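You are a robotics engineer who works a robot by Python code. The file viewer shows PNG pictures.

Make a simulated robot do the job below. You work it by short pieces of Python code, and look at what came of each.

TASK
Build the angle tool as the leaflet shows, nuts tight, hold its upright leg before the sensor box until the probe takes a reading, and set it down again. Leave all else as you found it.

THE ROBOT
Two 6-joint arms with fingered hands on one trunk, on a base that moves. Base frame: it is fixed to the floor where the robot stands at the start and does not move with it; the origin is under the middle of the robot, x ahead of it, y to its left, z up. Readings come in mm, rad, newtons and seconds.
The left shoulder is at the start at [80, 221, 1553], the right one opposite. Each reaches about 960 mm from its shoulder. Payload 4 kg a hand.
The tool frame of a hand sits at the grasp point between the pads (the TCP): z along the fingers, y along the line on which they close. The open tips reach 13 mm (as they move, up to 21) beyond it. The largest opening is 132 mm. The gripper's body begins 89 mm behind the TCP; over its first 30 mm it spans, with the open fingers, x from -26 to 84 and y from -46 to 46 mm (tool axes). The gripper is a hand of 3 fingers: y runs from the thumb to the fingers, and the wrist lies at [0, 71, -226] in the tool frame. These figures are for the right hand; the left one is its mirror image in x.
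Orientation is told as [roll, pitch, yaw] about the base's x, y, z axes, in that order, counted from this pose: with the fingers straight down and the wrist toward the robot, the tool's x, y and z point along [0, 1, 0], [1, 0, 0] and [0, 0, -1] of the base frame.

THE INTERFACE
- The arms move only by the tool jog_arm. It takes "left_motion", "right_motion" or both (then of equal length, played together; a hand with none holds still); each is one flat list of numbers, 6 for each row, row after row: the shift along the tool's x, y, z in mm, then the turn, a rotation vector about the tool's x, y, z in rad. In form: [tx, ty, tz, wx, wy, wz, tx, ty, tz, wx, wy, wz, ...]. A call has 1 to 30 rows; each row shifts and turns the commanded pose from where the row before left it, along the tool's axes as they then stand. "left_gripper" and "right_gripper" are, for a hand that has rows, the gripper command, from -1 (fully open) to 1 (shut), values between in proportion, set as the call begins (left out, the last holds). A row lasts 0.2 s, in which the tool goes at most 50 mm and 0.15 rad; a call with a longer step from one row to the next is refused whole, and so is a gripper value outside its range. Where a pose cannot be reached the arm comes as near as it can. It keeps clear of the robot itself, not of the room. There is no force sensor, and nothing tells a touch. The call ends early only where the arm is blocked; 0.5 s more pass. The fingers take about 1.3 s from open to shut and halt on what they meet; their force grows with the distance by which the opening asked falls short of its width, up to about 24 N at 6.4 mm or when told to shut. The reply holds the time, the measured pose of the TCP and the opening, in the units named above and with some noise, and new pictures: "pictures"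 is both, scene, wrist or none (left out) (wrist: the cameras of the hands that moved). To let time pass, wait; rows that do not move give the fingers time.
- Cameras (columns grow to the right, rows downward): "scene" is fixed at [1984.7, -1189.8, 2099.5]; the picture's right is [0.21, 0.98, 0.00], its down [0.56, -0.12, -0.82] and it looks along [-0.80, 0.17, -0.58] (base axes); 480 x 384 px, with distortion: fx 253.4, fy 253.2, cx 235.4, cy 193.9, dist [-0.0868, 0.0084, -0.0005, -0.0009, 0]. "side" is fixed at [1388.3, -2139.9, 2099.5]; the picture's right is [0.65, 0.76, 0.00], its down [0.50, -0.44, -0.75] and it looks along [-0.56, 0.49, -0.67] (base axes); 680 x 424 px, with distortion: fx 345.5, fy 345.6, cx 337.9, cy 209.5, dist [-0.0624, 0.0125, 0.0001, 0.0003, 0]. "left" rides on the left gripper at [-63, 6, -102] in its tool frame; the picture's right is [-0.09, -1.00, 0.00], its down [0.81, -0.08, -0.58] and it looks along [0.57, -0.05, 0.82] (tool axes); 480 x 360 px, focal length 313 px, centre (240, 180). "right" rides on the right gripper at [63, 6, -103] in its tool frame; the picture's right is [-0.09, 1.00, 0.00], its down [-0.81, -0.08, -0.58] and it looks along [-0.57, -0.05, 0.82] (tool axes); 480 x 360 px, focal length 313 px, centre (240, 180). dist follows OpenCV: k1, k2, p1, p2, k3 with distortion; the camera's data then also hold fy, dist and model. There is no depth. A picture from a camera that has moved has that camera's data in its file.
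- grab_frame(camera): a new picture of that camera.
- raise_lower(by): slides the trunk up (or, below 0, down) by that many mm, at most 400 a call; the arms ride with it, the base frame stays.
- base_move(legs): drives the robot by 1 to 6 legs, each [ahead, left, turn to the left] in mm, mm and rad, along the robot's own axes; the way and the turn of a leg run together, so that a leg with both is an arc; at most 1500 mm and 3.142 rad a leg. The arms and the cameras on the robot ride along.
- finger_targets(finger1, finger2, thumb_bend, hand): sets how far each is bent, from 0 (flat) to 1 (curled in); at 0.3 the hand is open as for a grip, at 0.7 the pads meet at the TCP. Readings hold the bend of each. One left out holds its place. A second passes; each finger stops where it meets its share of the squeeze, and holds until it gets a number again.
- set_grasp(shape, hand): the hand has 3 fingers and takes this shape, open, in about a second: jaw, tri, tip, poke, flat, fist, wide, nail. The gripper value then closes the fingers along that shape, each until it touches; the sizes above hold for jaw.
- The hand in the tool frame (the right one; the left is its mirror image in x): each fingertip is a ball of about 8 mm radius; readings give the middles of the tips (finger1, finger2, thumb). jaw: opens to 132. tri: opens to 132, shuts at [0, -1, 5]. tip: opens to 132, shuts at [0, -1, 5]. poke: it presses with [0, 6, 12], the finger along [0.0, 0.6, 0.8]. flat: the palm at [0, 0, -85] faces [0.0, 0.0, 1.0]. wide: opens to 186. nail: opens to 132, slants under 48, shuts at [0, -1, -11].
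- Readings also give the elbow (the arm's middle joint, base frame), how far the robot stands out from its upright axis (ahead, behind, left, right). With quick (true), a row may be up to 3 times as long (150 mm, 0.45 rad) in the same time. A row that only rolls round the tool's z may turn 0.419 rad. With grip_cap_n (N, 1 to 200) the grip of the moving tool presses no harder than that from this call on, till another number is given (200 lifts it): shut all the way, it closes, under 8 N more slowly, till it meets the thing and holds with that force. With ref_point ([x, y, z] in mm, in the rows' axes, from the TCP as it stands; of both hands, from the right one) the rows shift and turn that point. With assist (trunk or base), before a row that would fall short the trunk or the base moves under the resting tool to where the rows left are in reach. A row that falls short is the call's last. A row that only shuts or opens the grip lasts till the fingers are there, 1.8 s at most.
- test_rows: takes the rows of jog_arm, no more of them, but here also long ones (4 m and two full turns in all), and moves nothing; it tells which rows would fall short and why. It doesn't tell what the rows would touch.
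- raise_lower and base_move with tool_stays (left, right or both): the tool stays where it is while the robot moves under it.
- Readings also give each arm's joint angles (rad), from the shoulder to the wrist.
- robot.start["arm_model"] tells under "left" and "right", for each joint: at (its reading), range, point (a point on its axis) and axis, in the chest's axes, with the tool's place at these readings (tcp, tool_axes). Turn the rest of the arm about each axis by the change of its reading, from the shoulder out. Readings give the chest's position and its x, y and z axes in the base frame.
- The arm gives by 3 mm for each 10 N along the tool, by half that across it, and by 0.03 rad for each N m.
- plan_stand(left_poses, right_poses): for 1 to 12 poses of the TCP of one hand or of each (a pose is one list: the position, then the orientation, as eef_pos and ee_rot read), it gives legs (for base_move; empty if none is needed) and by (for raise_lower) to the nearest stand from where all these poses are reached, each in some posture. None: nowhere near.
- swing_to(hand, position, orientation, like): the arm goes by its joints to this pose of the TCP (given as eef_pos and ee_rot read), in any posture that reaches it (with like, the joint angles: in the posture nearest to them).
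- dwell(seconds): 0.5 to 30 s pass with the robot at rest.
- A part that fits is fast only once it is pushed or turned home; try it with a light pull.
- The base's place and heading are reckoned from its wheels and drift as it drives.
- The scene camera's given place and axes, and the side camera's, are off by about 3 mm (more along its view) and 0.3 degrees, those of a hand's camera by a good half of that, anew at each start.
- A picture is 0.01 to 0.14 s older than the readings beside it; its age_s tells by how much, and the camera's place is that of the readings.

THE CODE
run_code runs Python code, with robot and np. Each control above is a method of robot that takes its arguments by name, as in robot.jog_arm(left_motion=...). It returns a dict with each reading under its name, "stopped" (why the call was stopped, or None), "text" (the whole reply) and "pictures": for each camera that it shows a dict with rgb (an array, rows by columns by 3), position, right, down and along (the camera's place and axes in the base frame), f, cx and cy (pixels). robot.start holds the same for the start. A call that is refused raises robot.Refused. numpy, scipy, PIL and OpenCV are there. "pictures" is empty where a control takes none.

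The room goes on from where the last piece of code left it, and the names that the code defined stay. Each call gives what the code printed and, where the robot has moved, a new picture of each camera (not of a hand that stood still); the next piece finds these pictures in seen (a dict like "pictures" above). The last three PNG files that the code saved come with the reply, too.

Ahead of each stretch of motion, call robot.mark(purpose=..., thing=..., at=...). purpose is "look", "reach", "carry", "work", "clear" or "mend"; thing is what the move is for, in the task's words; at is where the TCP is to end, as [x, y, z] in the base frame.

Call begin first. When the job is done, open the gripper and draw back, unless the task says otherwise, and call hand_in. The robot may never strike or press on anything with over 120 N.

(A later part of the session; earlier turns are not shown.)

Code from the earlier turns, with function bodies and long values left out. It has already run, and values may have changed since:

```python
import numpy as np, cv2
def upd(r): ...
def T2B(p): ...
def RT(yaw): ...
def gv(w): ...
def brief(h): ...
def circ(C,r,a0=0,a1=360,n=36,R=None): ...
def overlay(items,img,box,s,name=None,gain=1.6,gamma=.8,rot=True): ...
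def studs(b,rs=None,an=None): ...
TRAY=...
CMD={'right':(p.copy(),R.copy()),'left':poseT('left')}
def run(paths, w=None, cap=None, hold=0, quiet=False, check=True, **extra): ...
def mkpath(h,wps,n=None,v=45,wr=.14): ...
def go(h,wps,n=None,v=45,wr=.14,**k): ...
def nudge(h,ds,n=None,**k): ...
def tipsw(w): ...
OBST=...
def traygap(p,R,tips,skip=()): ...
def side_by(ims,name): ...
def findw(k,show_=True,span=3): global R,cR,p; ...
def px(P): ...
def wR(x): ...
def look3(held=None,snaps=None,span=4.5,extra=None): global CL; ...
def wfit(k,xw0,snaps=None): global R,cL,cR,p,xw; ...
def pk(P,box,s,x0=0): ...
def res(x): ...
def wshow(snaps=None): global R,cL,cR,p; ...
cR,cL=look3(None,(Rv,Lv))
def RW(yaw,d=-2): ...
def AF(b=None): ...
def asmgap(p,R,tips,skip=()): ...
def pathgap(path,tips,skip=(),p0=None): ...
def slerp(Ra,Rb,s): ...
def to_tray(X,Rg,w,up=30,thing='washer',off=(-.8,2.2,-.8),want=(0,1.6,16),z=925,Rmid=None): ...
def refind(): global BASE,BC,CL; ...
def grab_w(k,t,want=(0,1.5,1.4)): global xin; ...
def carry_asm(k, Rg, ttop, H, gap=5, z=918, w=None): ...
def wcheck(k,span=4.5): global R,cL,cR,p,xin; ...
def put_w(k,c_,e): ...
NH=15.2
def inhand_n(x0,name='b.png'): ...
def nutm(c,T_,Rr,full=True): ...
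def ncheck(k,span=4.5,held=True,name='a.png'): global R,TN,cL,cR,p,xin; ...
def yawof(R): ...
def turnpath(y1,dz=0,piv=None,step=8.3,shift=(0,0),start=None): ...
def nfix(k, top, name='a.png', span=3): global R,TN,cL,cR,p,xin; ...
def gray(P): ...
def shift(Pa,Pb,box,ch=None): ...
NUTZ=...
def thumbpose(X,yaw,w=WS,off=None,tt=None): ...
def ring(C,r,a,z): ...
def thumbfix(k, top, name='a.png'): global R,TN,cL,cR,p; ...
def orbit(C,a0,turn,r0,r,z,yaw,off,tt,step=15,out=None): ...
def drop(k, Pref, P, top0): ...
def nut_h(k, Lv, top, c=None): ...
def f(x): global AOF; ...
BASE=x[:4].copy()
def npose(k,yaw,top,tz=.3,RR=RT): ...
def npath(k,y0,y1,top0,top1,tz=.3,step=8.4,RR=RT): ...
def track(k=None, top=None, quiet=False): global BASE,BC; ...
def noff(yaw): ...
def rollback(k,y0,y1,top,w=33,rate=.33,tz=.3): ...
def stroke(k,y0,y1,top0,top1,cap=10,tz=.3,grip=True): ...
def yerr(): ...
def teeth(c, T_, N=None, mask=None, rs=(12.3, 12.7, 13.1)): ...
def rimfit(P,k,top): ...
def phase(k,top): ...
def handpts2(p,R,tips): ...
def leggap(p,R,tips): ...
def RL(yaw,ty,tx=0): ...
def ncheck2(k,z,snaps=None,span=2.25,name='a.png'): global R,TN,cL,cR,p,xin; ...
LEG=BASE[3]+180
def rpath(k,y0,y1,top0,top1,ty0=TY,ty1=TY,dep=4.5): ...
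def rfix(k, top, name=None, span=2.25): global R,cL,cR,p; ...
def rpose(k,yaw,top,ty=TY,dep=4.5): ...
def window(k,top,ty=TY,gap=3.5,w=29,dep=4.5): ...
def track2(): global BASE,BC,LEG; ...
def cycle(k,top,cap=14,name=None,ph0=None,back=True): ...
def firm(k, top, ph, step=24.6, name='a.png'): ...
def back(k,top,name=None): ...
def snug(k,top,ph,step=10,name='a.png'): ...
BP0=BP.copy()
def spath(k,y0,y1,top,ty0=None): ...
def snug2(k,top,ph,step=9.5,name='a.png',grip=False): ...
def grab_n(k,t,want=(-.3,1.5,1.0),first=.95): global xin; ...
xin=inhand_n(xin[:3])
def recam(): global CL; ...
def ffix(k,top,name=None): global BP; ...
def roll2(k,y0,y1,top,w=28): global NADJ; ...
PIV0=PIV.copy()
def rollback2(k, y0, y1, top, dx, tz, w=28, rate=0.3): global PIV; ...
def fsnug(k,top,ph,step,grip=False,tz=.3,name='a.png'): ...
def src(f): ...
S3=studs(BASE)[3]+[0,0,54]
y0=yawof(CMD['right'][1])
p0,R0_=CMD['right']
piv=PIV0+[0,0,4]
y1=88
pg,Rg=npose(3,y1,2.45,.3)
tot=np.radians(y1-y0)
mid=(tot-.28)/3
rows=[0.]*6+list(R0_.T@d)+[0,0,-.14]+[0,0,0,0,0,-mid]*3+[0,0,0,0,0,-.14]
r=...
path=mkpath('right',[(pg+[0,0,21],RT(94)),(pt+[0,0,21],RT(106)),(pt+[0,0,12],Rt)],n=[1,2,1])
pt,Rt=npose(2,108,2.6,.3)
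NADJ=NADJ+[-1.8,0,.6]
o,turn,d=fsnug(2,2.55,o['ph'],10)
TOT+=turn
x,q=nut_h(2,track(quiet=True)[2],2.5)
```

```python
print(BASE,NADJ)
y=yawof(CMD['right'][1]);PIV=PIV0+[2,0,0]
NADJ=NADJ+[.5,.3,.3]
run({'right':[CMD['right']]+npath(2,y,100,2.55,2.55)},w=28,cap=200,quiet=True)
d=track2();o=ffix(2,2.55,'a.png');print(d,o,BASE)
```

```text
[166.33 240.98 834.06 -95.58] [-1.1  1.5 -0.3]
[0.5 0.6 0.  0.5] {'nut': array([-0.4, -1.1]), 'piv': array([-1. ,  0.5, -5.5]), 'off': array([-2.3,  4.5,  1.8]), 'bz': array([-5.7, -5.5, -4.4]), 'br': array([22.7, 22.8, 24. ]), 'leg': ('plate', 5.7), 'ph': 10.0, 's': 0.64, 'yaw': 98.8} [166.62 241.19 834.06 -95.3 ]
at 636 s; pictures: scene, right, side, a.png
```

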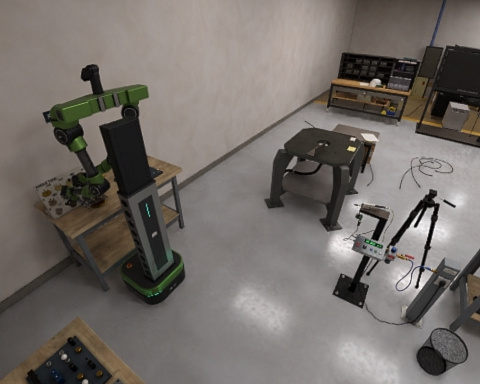

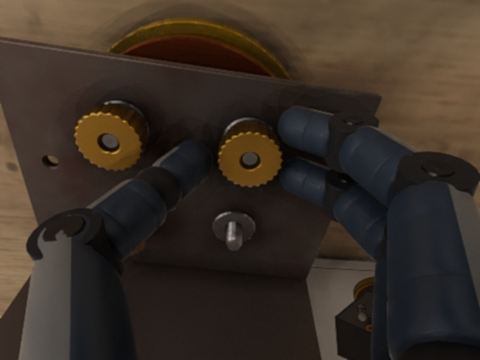

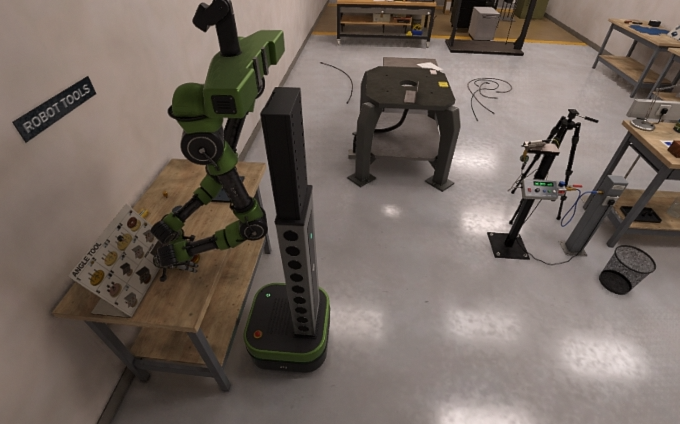

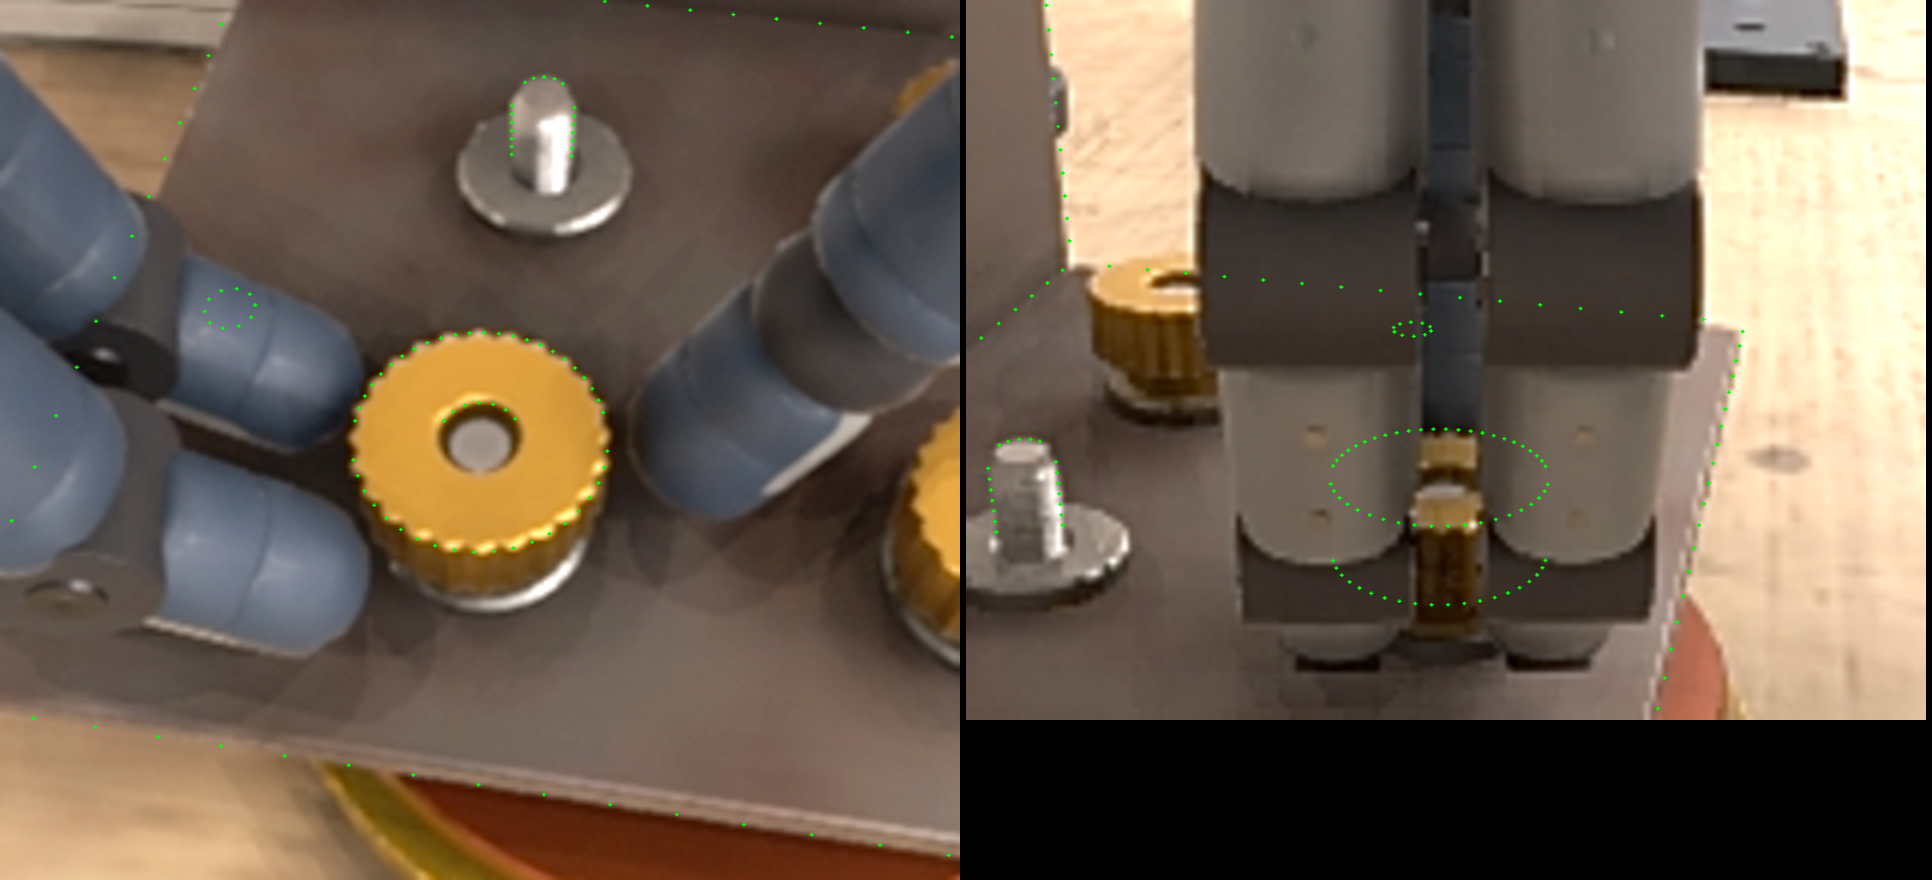

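```python
NADJ=NADJ+[.7,-.3,0]
B0=BASE.copy();ph0=o['ph']
o,turn,d=fsnug(2,2.55,o['ph'],14,grip=True);TOT+=turn;print(TOT,BASE-B0)
brief('right')
```

```text
yaw 86 d [ 0.3 -0.  -0.6] piv [-0.7  0.2 -6.5] bz [-7.4 -5.2 -4.6] ('plate', 4.0) ph 9.2 0.66 nut turned 0.8 wind -1.2 yerr -0.26
1394.1 [ 0.16 -0.    0.   -0.38]
right T [143.03 272.25 888.8 ] rpy [-0.06  0.57 85.74] w 19.6 q [-0.87  0.48  0.74 -0.41 -1.8  -0.6 ] tips [[12.3, 15.7, 5.5], [-11.6, 14.5, 3.4], [0.1, -16.2, 3.0]] zc 1583.9 t 638.4
at 638 s; pictures: scene, right, side, a.png
```

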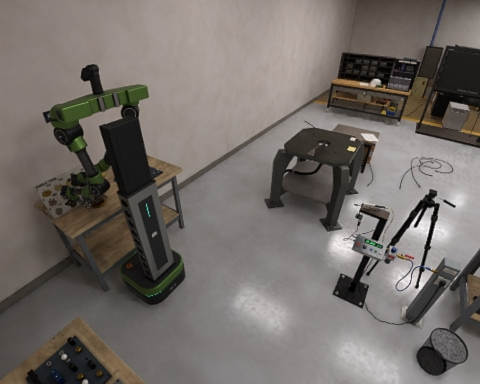

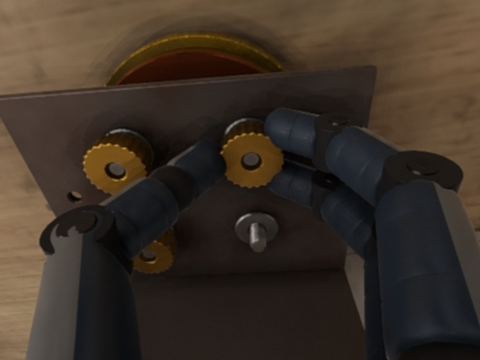

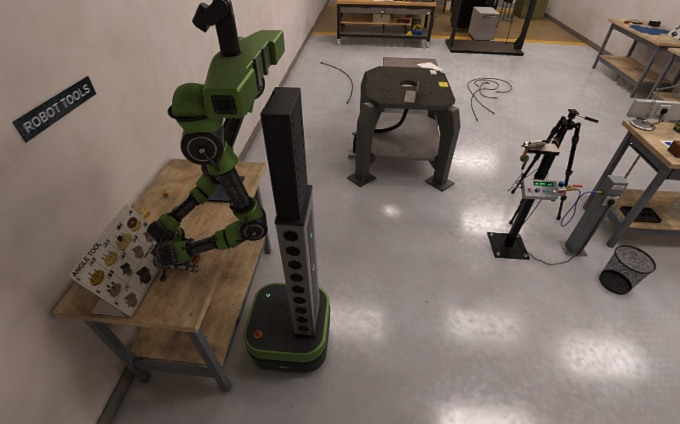

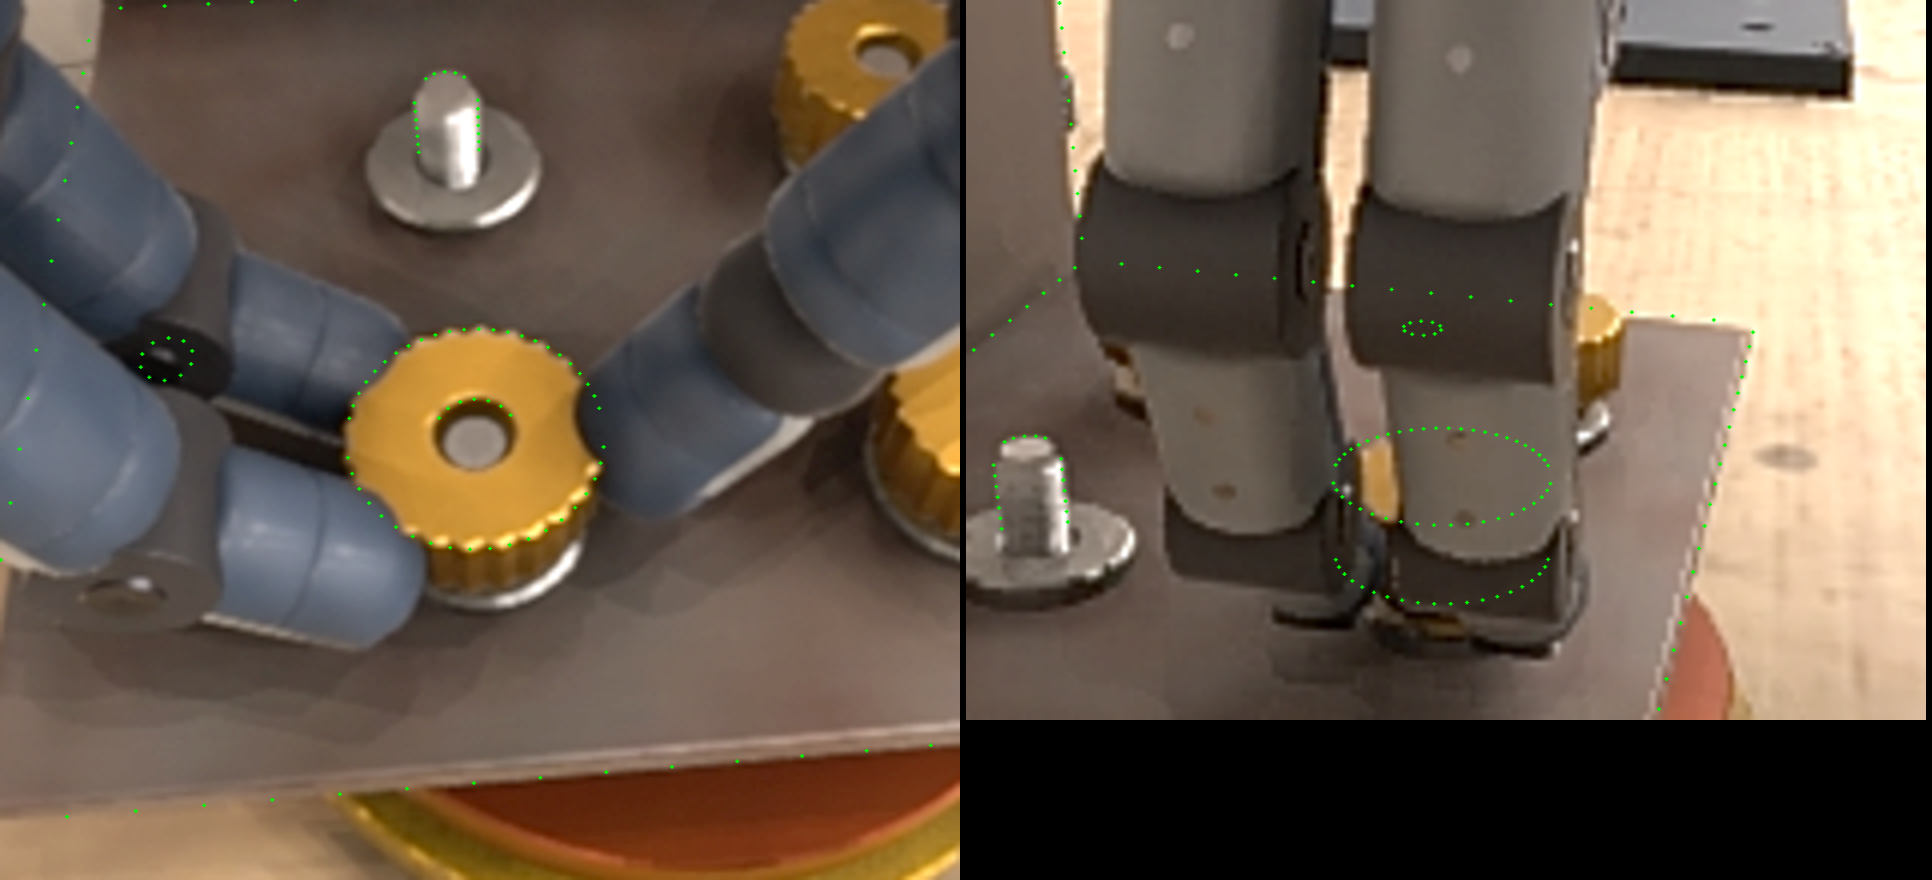

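```python
o,turn,d=fsnug(2,2.55,o['ph'],7.5);TOT+=turn;print(TOT,BASE-B0)
brief('right')
```

```text
yaw 78 d [ 0.1  0.1 -0.9] piv [-0.6  0.2 -6.1] bz [-7.  -4.9 -4.3] ('plate', 4.4) ph 7.0 0.68 nut turned 2.2 wind -1.2 yerr 0.08
1396.3 [ 0.21  0.05  0.   -0.94]
right T [145.15 272.14 889.5 ] rpy [ 0.17  0.69 78.58] w 19.4 q [-0.85  0.51  0.69 -0.34 -1.82 -0.5 ] tips [[12.3, 15.7, 5.5], [-11.6, 14.5, 3.4], [0.1, -16.2, 3.0]] zc 1584.5 t 639.1
at 639 s; pictures: scene, right, side, a.png
```

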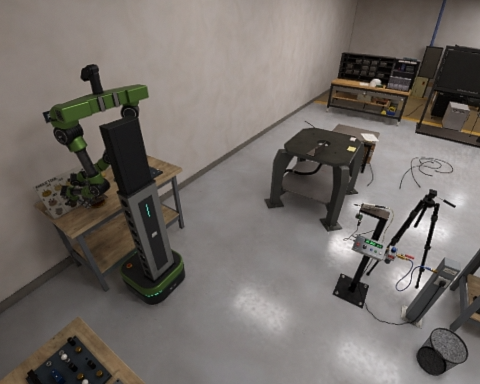

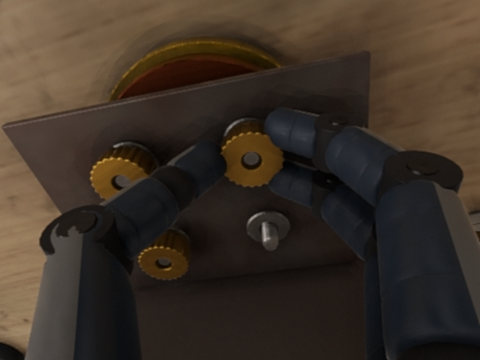

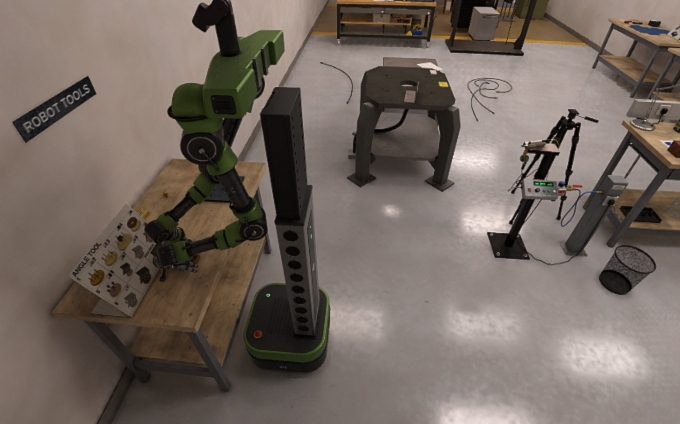

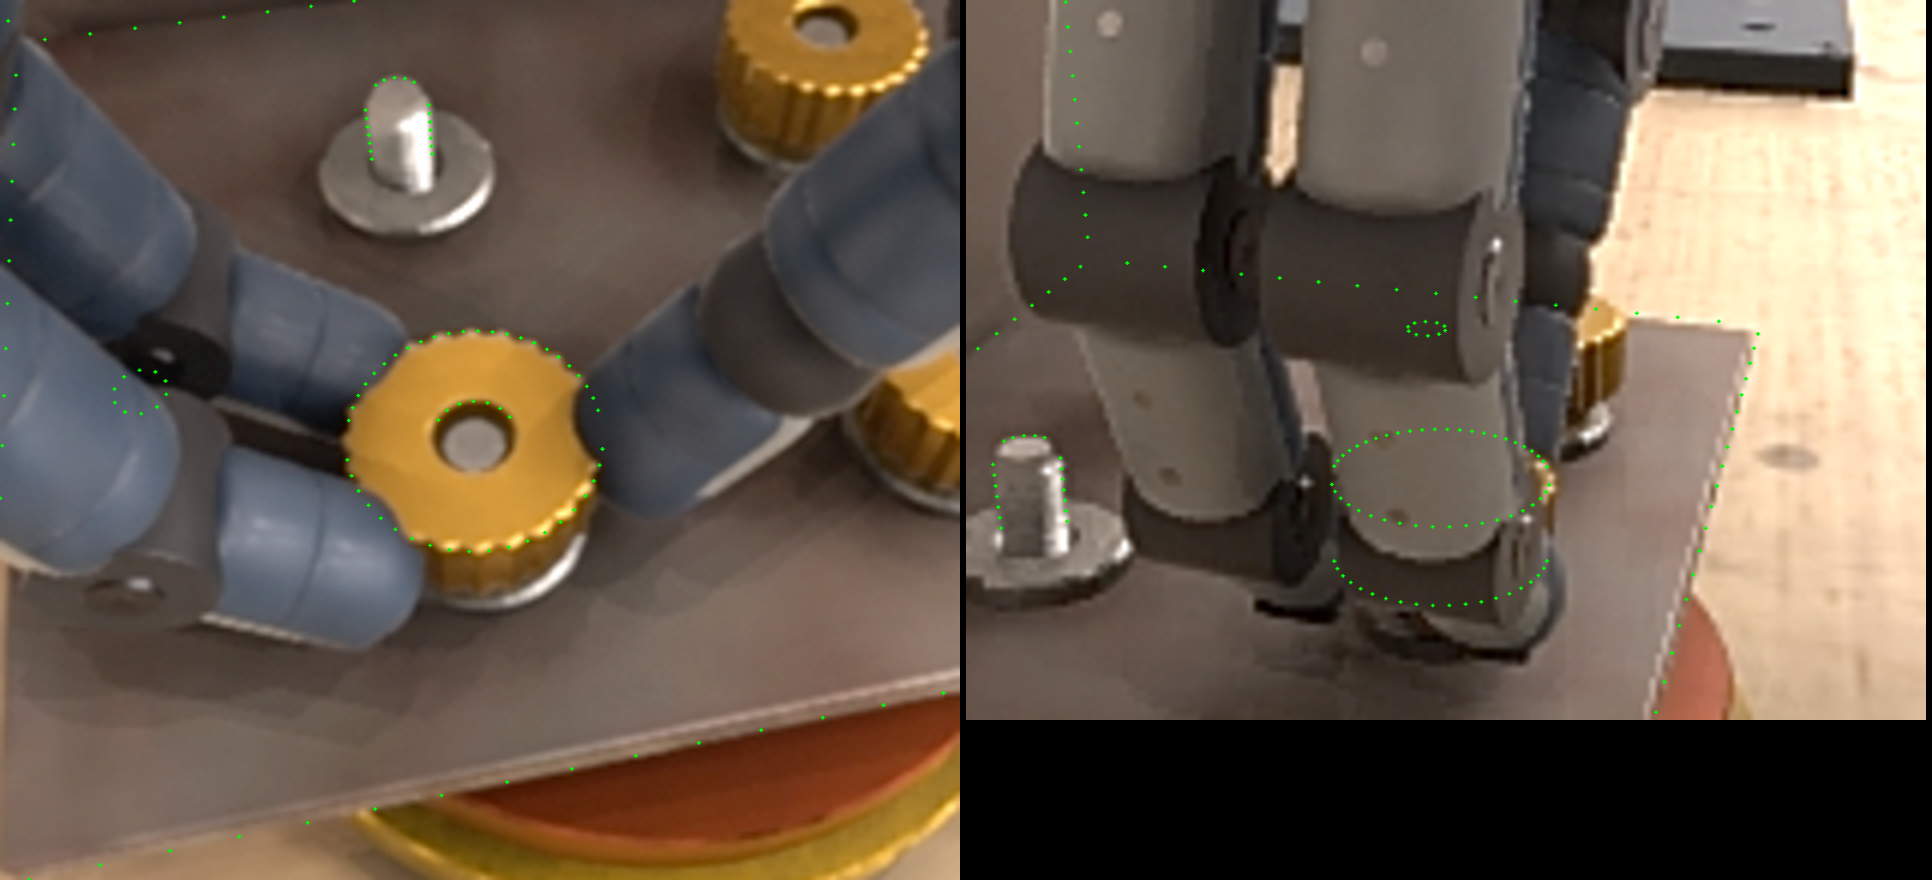

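```python
NUTZ[2]=890.5
y=yawof(CMD['right'][1]);PIV=PIV0.copy();BP=BP0.copy()
robot.mark(purpose='clear',thing='knurled nut (near left)',at=list(T2B(CMD['right'][0]+[0,0,28])))
pa,Ra=npose(2,86,2.55,.3)
path=[CMD['right'],(pa+[0,0,3],Ra),(pa+[0,0,16],RT(94))]
print(pathgap(path,tipsw(29),skip=(2,)))
run({'right':path},w=29,cap=200,quiet=True)
X=TRAY['nut2'][0]
to_tray(X,RW(103),32,up=13,thing='knurled nut (last one)',off=(7,6,-4),want=(0,1.6,19))
t=findw('nut2')
```

```text
(5.3, 's3', array([142., 273., 892.]))
up (9.9, 's2', array([141., 274., 911.]))
way (17.0, 's2', array([141., 263., 921.]))
right T [ 158.04 -305.3   870.4 ] rpy [ -0.11  -1.55 102.3 ] w 32.0 q [ 0.53  0.04  1.3  -0.6  -0.94 -2.06] tips [[12.8, 23.7, 4.8], [-12.4, 24.6, 5.1], [0.3, -25.3, 4.3]] zc 1584.9 t 645.5
locate [-1.89  0.45 -0.55 -3.41 -4.52  1.73] (0.2, 50)
nut2 [ 154.73 -306.39] (0.33, 32) top in tool [ 2.41 -0.89 17.51] cmd-tool [ 5.12  2.83 -2.61]
at 646 s; pictures: scene, right, side, a.png
```

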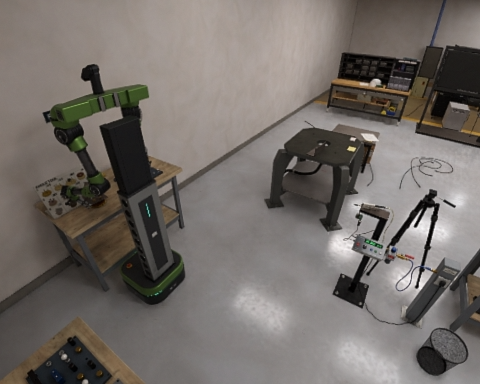

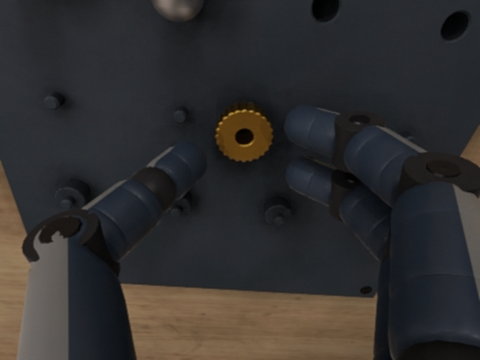

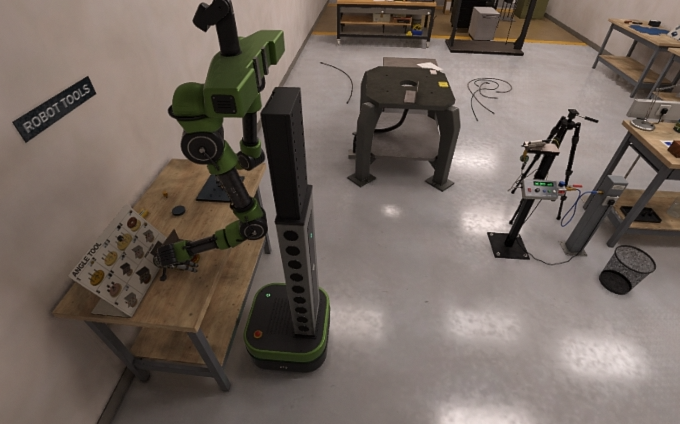

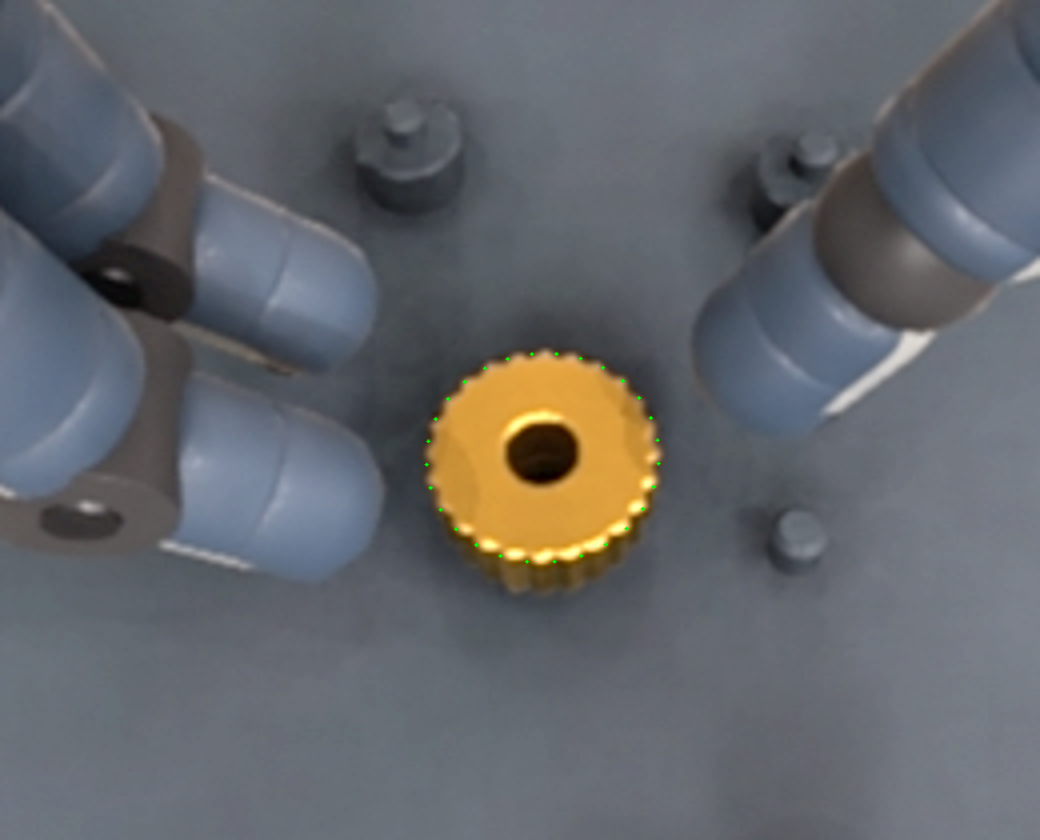

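```python
X=TRAY['nut2'][0]
for y in (98,103,108,113):
    for w_ in (30,32):
        for tz in (1.5,2.5):
            Rg=RW(y);print(y,w_,tz,traygap(X-Rg@[-.3,1.5,tz],Rg,tipsw(w_),skip=('nut2',)))
# the pegs as the camera sees them now
it=[(cR,circ(np.r_[v[0],v[2]],v[1],n=16)) for k,v in OBST.items() if k.startswith('pe')]+[(cR,circ([102.3,-223.7,837.3],6.1,n=16))]
overlay(it,cR['img'],(0,0,480,360),3,'a.png',gain=2)
```

```text
98 30 1.5 ('peg3', -0.4)
98 30 2.5 ('peg3', 0.5)
98 32 1.5 ('peg3', -0.6)
98 32 2.5 ('peg3', 0.2)
103 30 1.5 ('peg2', 0.9)
103 30 2.5 ('peg3', 1.6)
103 32 1.5 ('peg2', 0.6)
103 32 2.5 ('peg3', 1.4)
108 30 1.5 ('peg2', -0.3)
108 30 2.5 ('peg2', 0.6)
108 32 1.5 ('peg2', -0.5)
108 32 2.5 ('peg2', 0.4)
113 30 1.5 ('peg2', -1.1)
113 30 2.5 ('peg2', -0.1)
113 32 1.5 ('peg2', -1.2)
113 32 2.5 ('peg2', -0.2)
at 646 s; pictures: a.png
```

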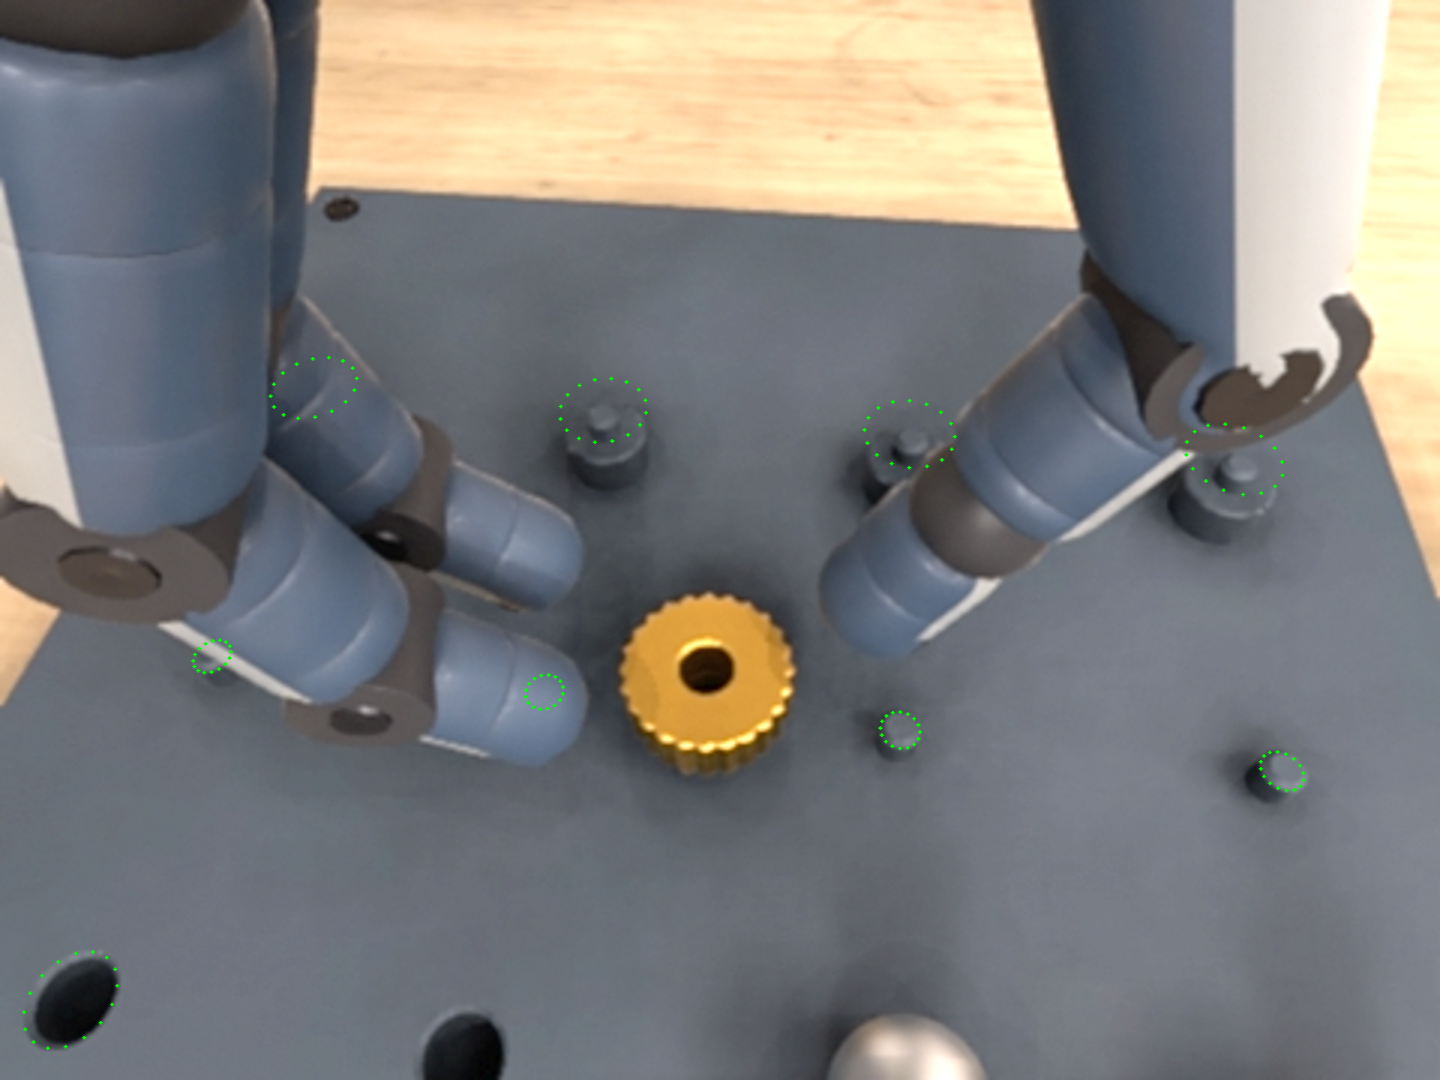

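```python
grab_n('nut2',t,want=(-.3,1.5,2.7))
brief('right')
robot.mark(purpose='carry',thing='knurled nut (last one)',at=list(T2B(studs(BASE)[1]+[0,0,62])))
nudge('right',[[0,0,8],[0,0,28]],n=[1,1],quiet=True)
xin=inhand_n(xin[:3]);brief('right')
```

```text
locate [-2.37 -0.79 -0.68 -3.   -4.34  2.68] (0.26, 44)
nut2 [ 154.67 -306.37] (0.25, 31) top in tool [ 0.88  1.48 11.16] cmd-tool [ 4.13  2.7  -3.07]
locate [-2.44 -0.39 -0.28 -3.41 -4.14  2.  ] (0.22, 35)
nut2 [ 154.71 -306.32] (0.2, 31) top in tool [0.31 2.28 2.5 ] cmd-tool [ 3.56  3.29 -2.85]
right T [ 156.8  -307.58  854.9 ] rpy [  0.    -1.55 102.41] w 19.0 q [ 0.54  0.06  1.24 -0.62 -0.9  -2.03] tips [[12.6, 10.8, 5.2], [-12.3, 13.9, 5.1], [-0.2, -23.0, 3.5]] zc 1584.9 t 650.0
top in tool [-0.97 -2.03  2.96] tilt [1.12 0.48] (0.26, 22)
right T [ 156.8  -307.58  854.9 ] rpy [  0.    -1.55 102.41] w 19.0 q [ 0.54  0.06  1.24 -0.62 -0.9  -2.03] tips [[12.6, 10.8, 5.2], [-12.3, 13.9, 5.1], [-0.2, -23.0, 3.5]] zc 1584.9 t 650.0
top in tool [-1.02 -3.74  3.23] tilt [0.66 0.02] (0.33, 36)
right T [ 156.44 -306.66  882.3 ] rpy [ -0.06  -1.55 102.36] w 18.9 q [ 0.54  0.03  1.35 -0.58 -0.97 -2.09] tips [[12.6, 10.8, 5.2], [-12.3, 13.9, 5.1], [-0.2, -23.0, 3.5]] zc 1584.9 t 651.1
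at 651 s; pictures: scene, right, side, b.png
```

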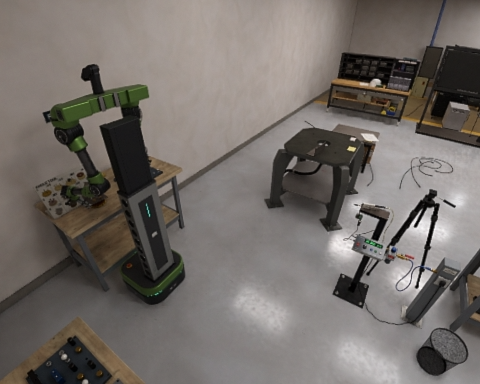

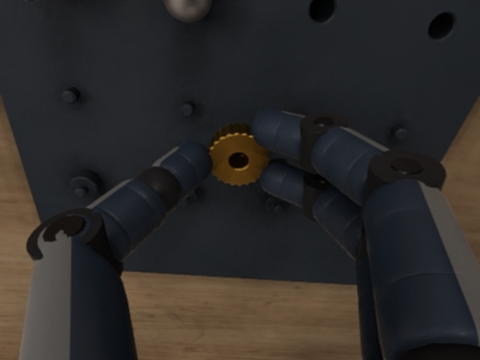

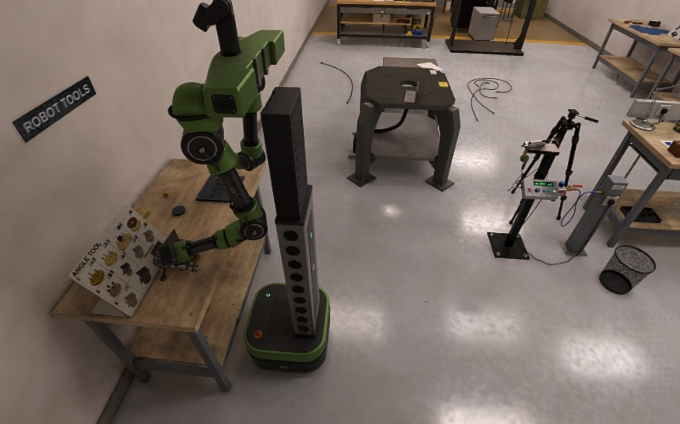

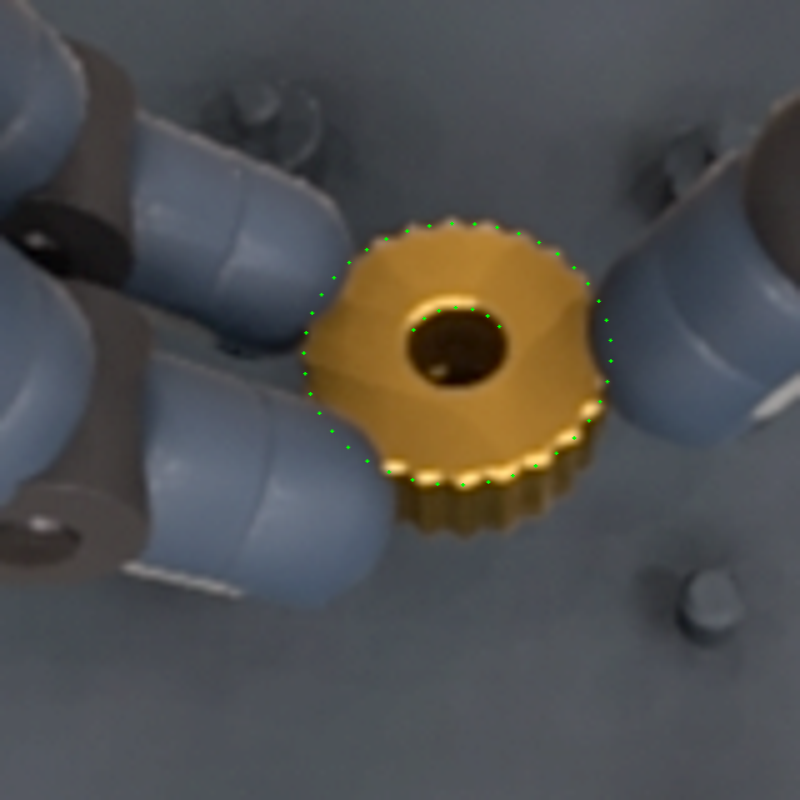

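```python
track2();print(BASE,LEG)
COFF=np.array([-2.2,4.0,1.2])
carry_asm(1,RW(LEG+24),xin[:3],NH,gap=6)
track()
e=ncheck2(1,xin[2])
```

```text
[167.13 242.95 834.06 -96.22] 83.78248813012026
way (13.7, 'leg', array([192., 275., 914.]))
right T [195.3  271.51 913.7 ] rpy [ -0.06  -1.6  107.28] w 19.8 q [-0.81  0.47  0.84 -0.57 -1.66 -1.  ] tips [[12.7, 9.1, 5.3], [-12.0, 11.8, 5.4], [-0.2, -23.0, 3.5]] zc 1585.9 t 655.6
base moved [-0.02 -1.17  0.   -0.38] (0.23, 142)
locate [-1.42 -0.27 -0.91  0.02 -9.11  6.03] (0.25, 79)
locate [ 0.12  0.4  -0.57 -3.2  -0.68  0.02] (0.27, 146)
in tool [-1.49 -4.11  3.23] (0.27, 37) bottom - stud top [1.22 0.33 6.56] cmd-tool [-3.07  4.74  0.67] leg 12.3
at 656 s; pictures: scene, right, side, a.png
```

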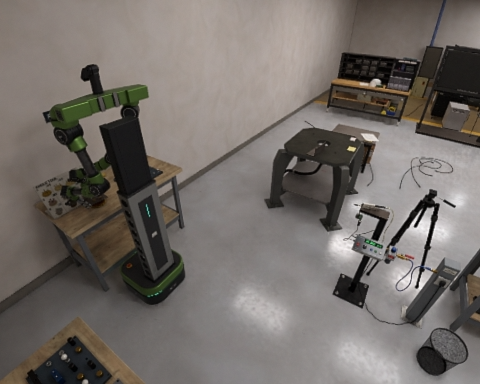

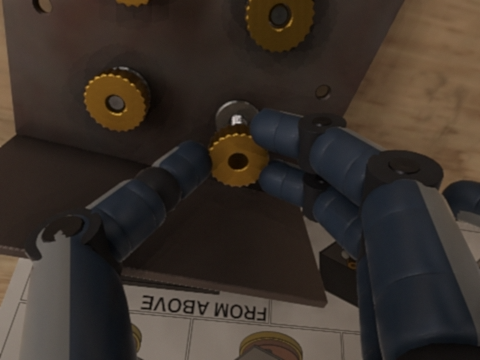

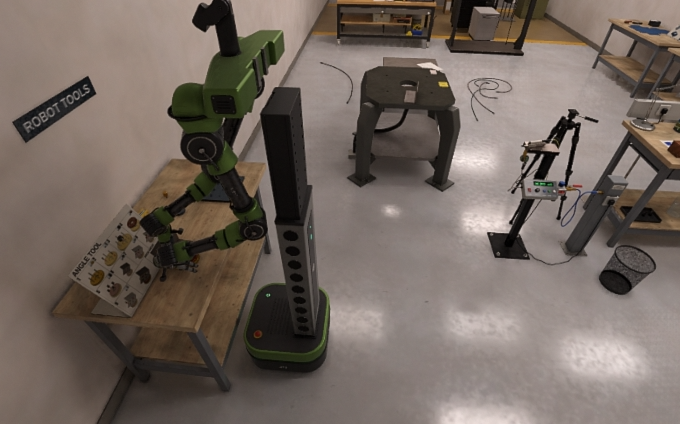

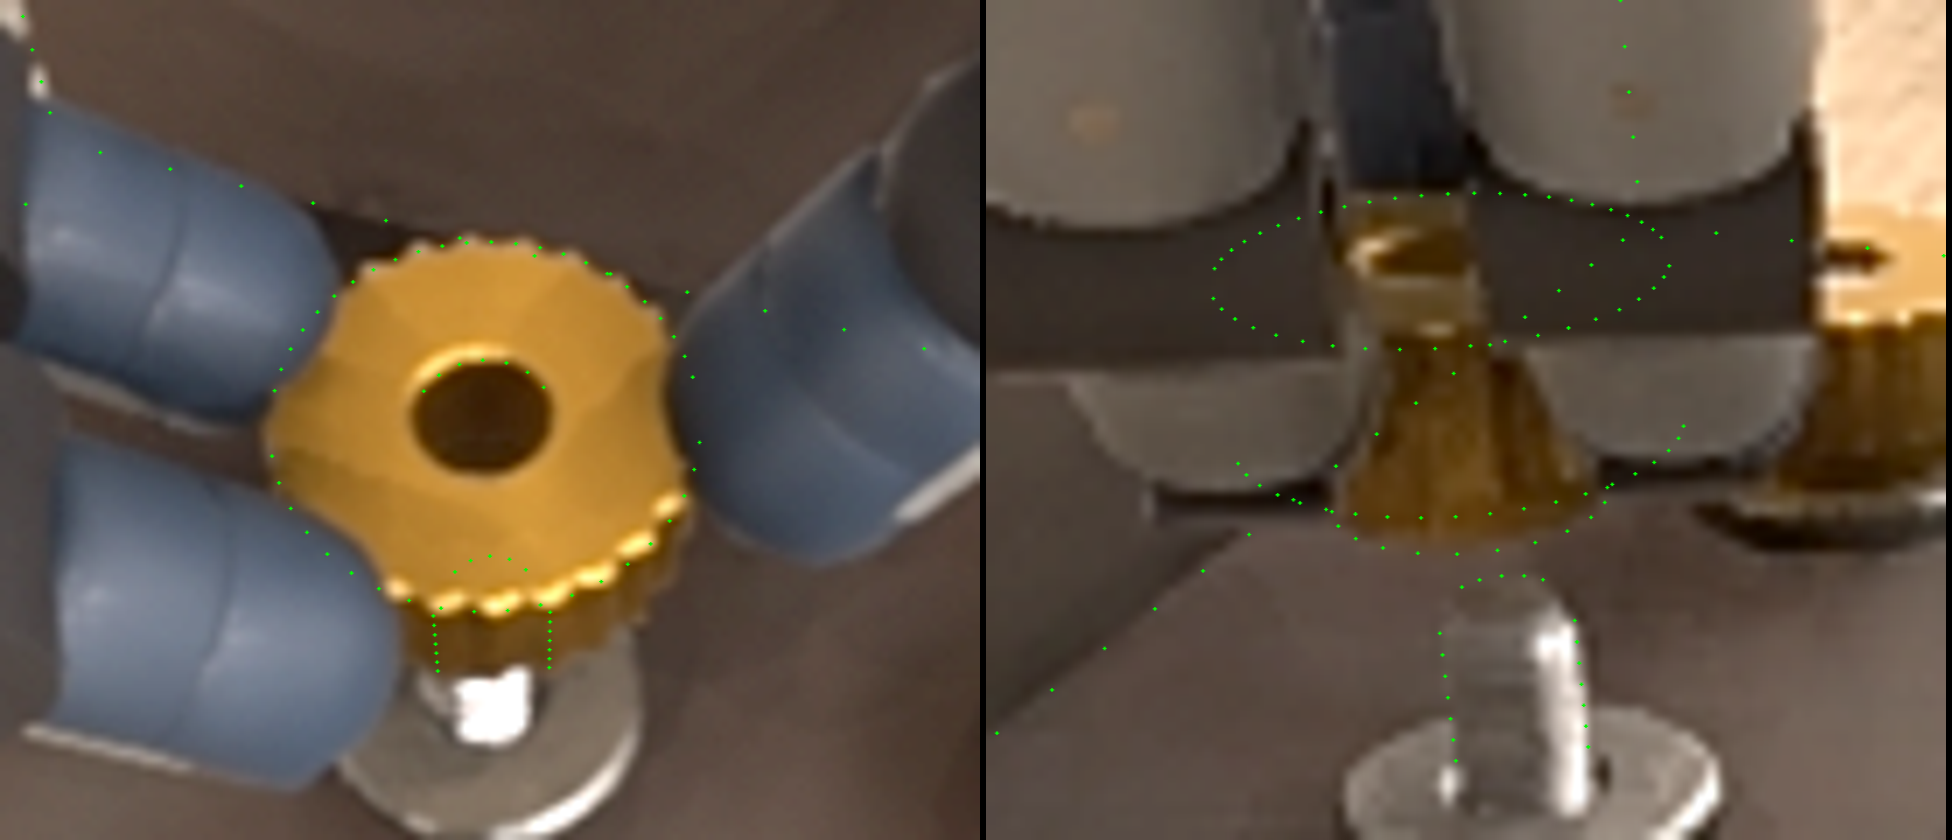

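```python
nudge('right',[[-1.15,-.2,-5.4]],n=[1],quiet=True)
e=ncheck2(1,xin[2]-.2);brief('right')
```

```text
locate [-1.35 -0.61  0.   -0.56 -9.49  7.3 ] (0.29, 79)
locate [-0.08  0.49 -0.24 -2.12 -0.1   0.17] (0.24, 135)
in tool [-1.36 -4.1   3.03] (0.29, 37) bottom - stud top [-0.4   0.69  1.25] cmd-tool [-2.71  4.15  0.78] leg 12.1
right T [193.23 272.83 907.3 ] rpy [ -0.06  -1.6  107.28] w 19.8 q [-0.82  0.47  0.81 -0.57 -1.64 -0.99] tips [[12.7, 9.1, 5.3], [-12.0, 11.8, 5.4], [-0.2, -23.0, 3.5]] zc 1585.9 t 656.3
at 656 s; pictures: scene, right, side, a.png
```

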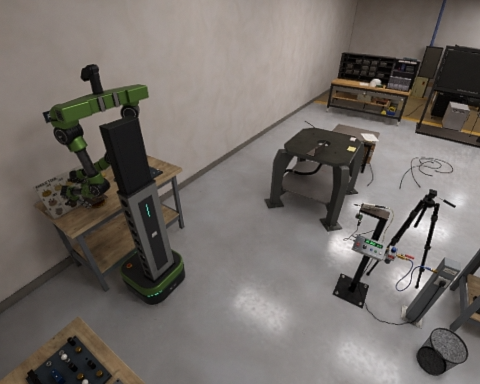

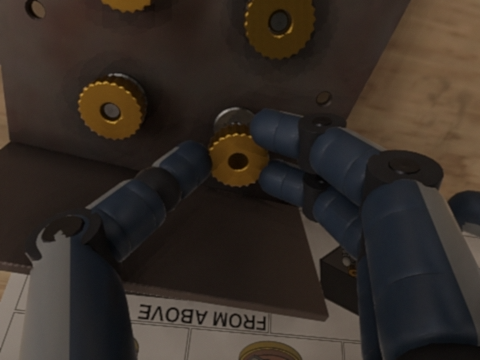

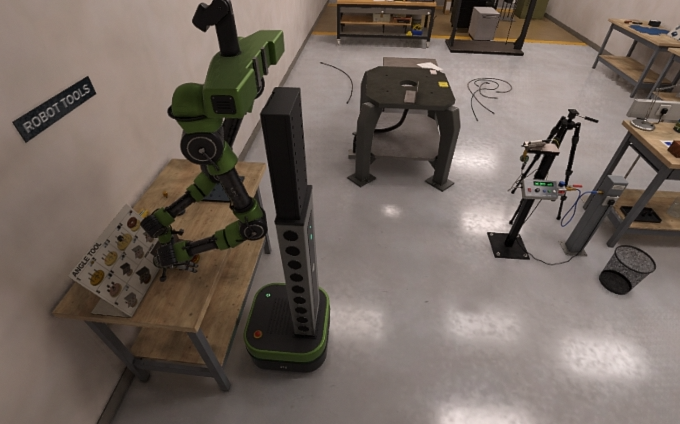

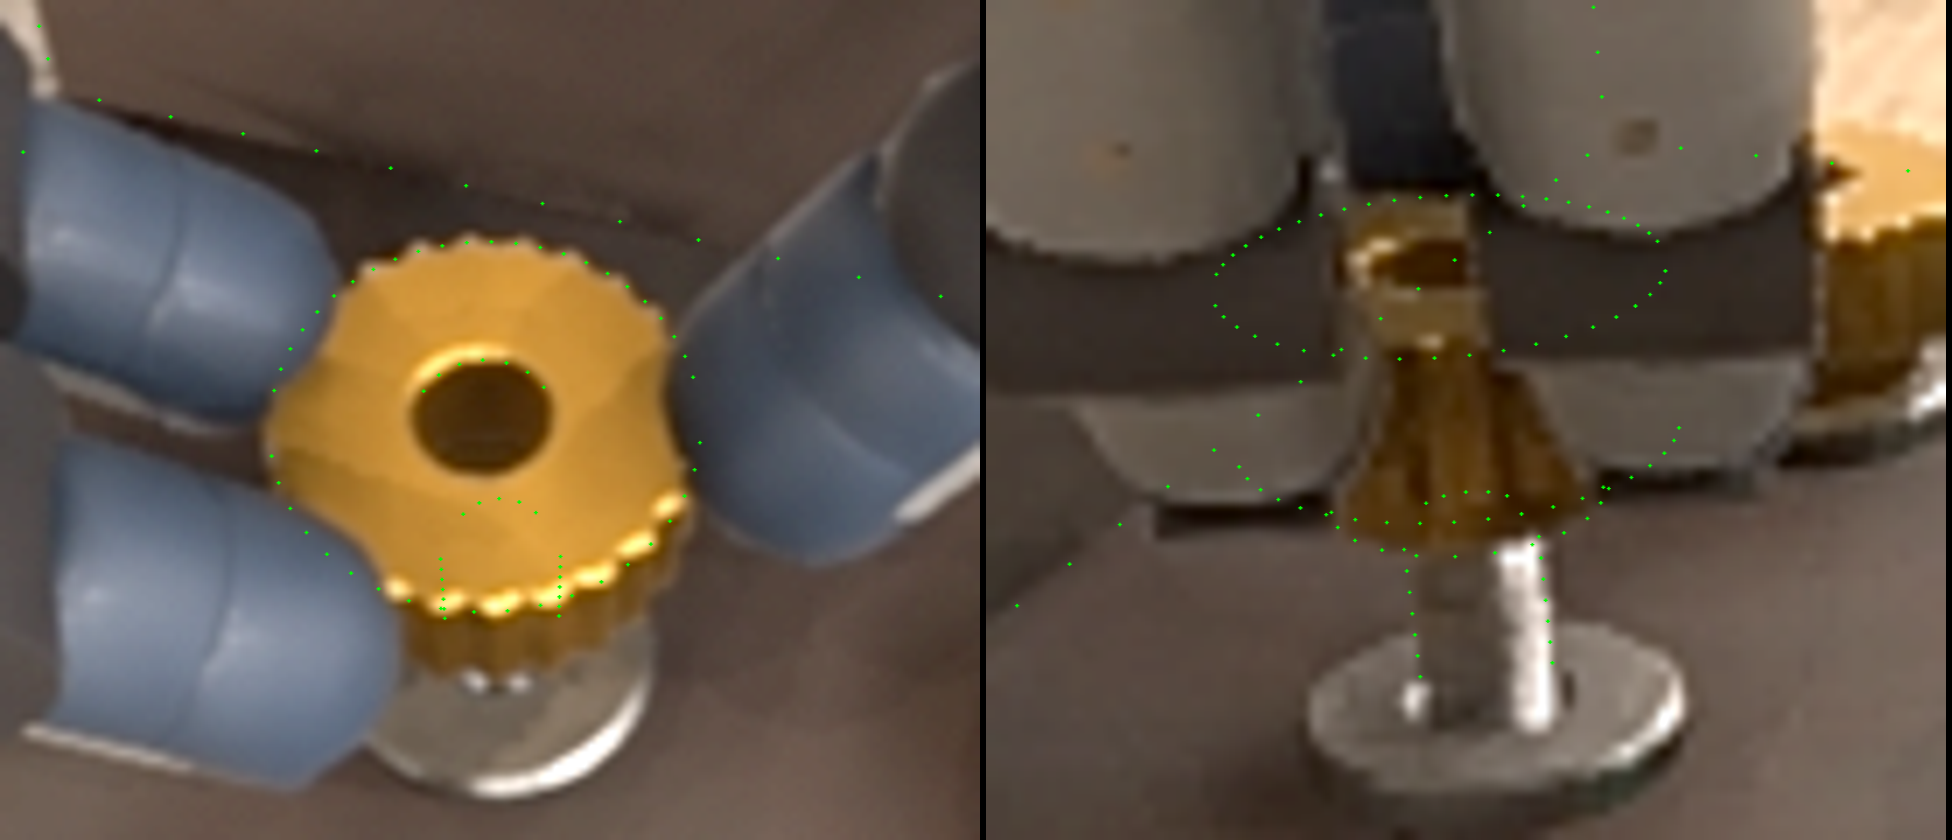

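```python
nudge('right',[[.2,-.4,-2.5],[.2,-.4,-5.5]],n=[1,1],quiet=True)
e=ncheck2(1,xin[2]);brief('right')
```

```text
locate [-0.53 -1.09 -0.99  1.51  1.31  6.74] (0.2, 75)
locate [-0.12  0.51 -0.23 -1.84 -0.02  0.6 ] (0.26, 133)
in tool [-1.41 -4.    3.03] (0.29, 35) bottom - stud top [ 0.57  0.59 -5.5 ] cmd-tool [-3.47  4.    1.99] leg 9.2
right T [194.09 271.71 900.9 ] rpy [ -0.06  -1.6  107.28] w 19.8 q [-0.82  0.48  0.78 -0.57 -1.62 -0.98] tips [[12.7, 9.1, 5.3], [-12.0, 11.8, 5.4], [-0.2, -23.0, 3.5]] zc 1585.9 t 657.0
at 657 s; pictures: scene, right, side, a.png
```

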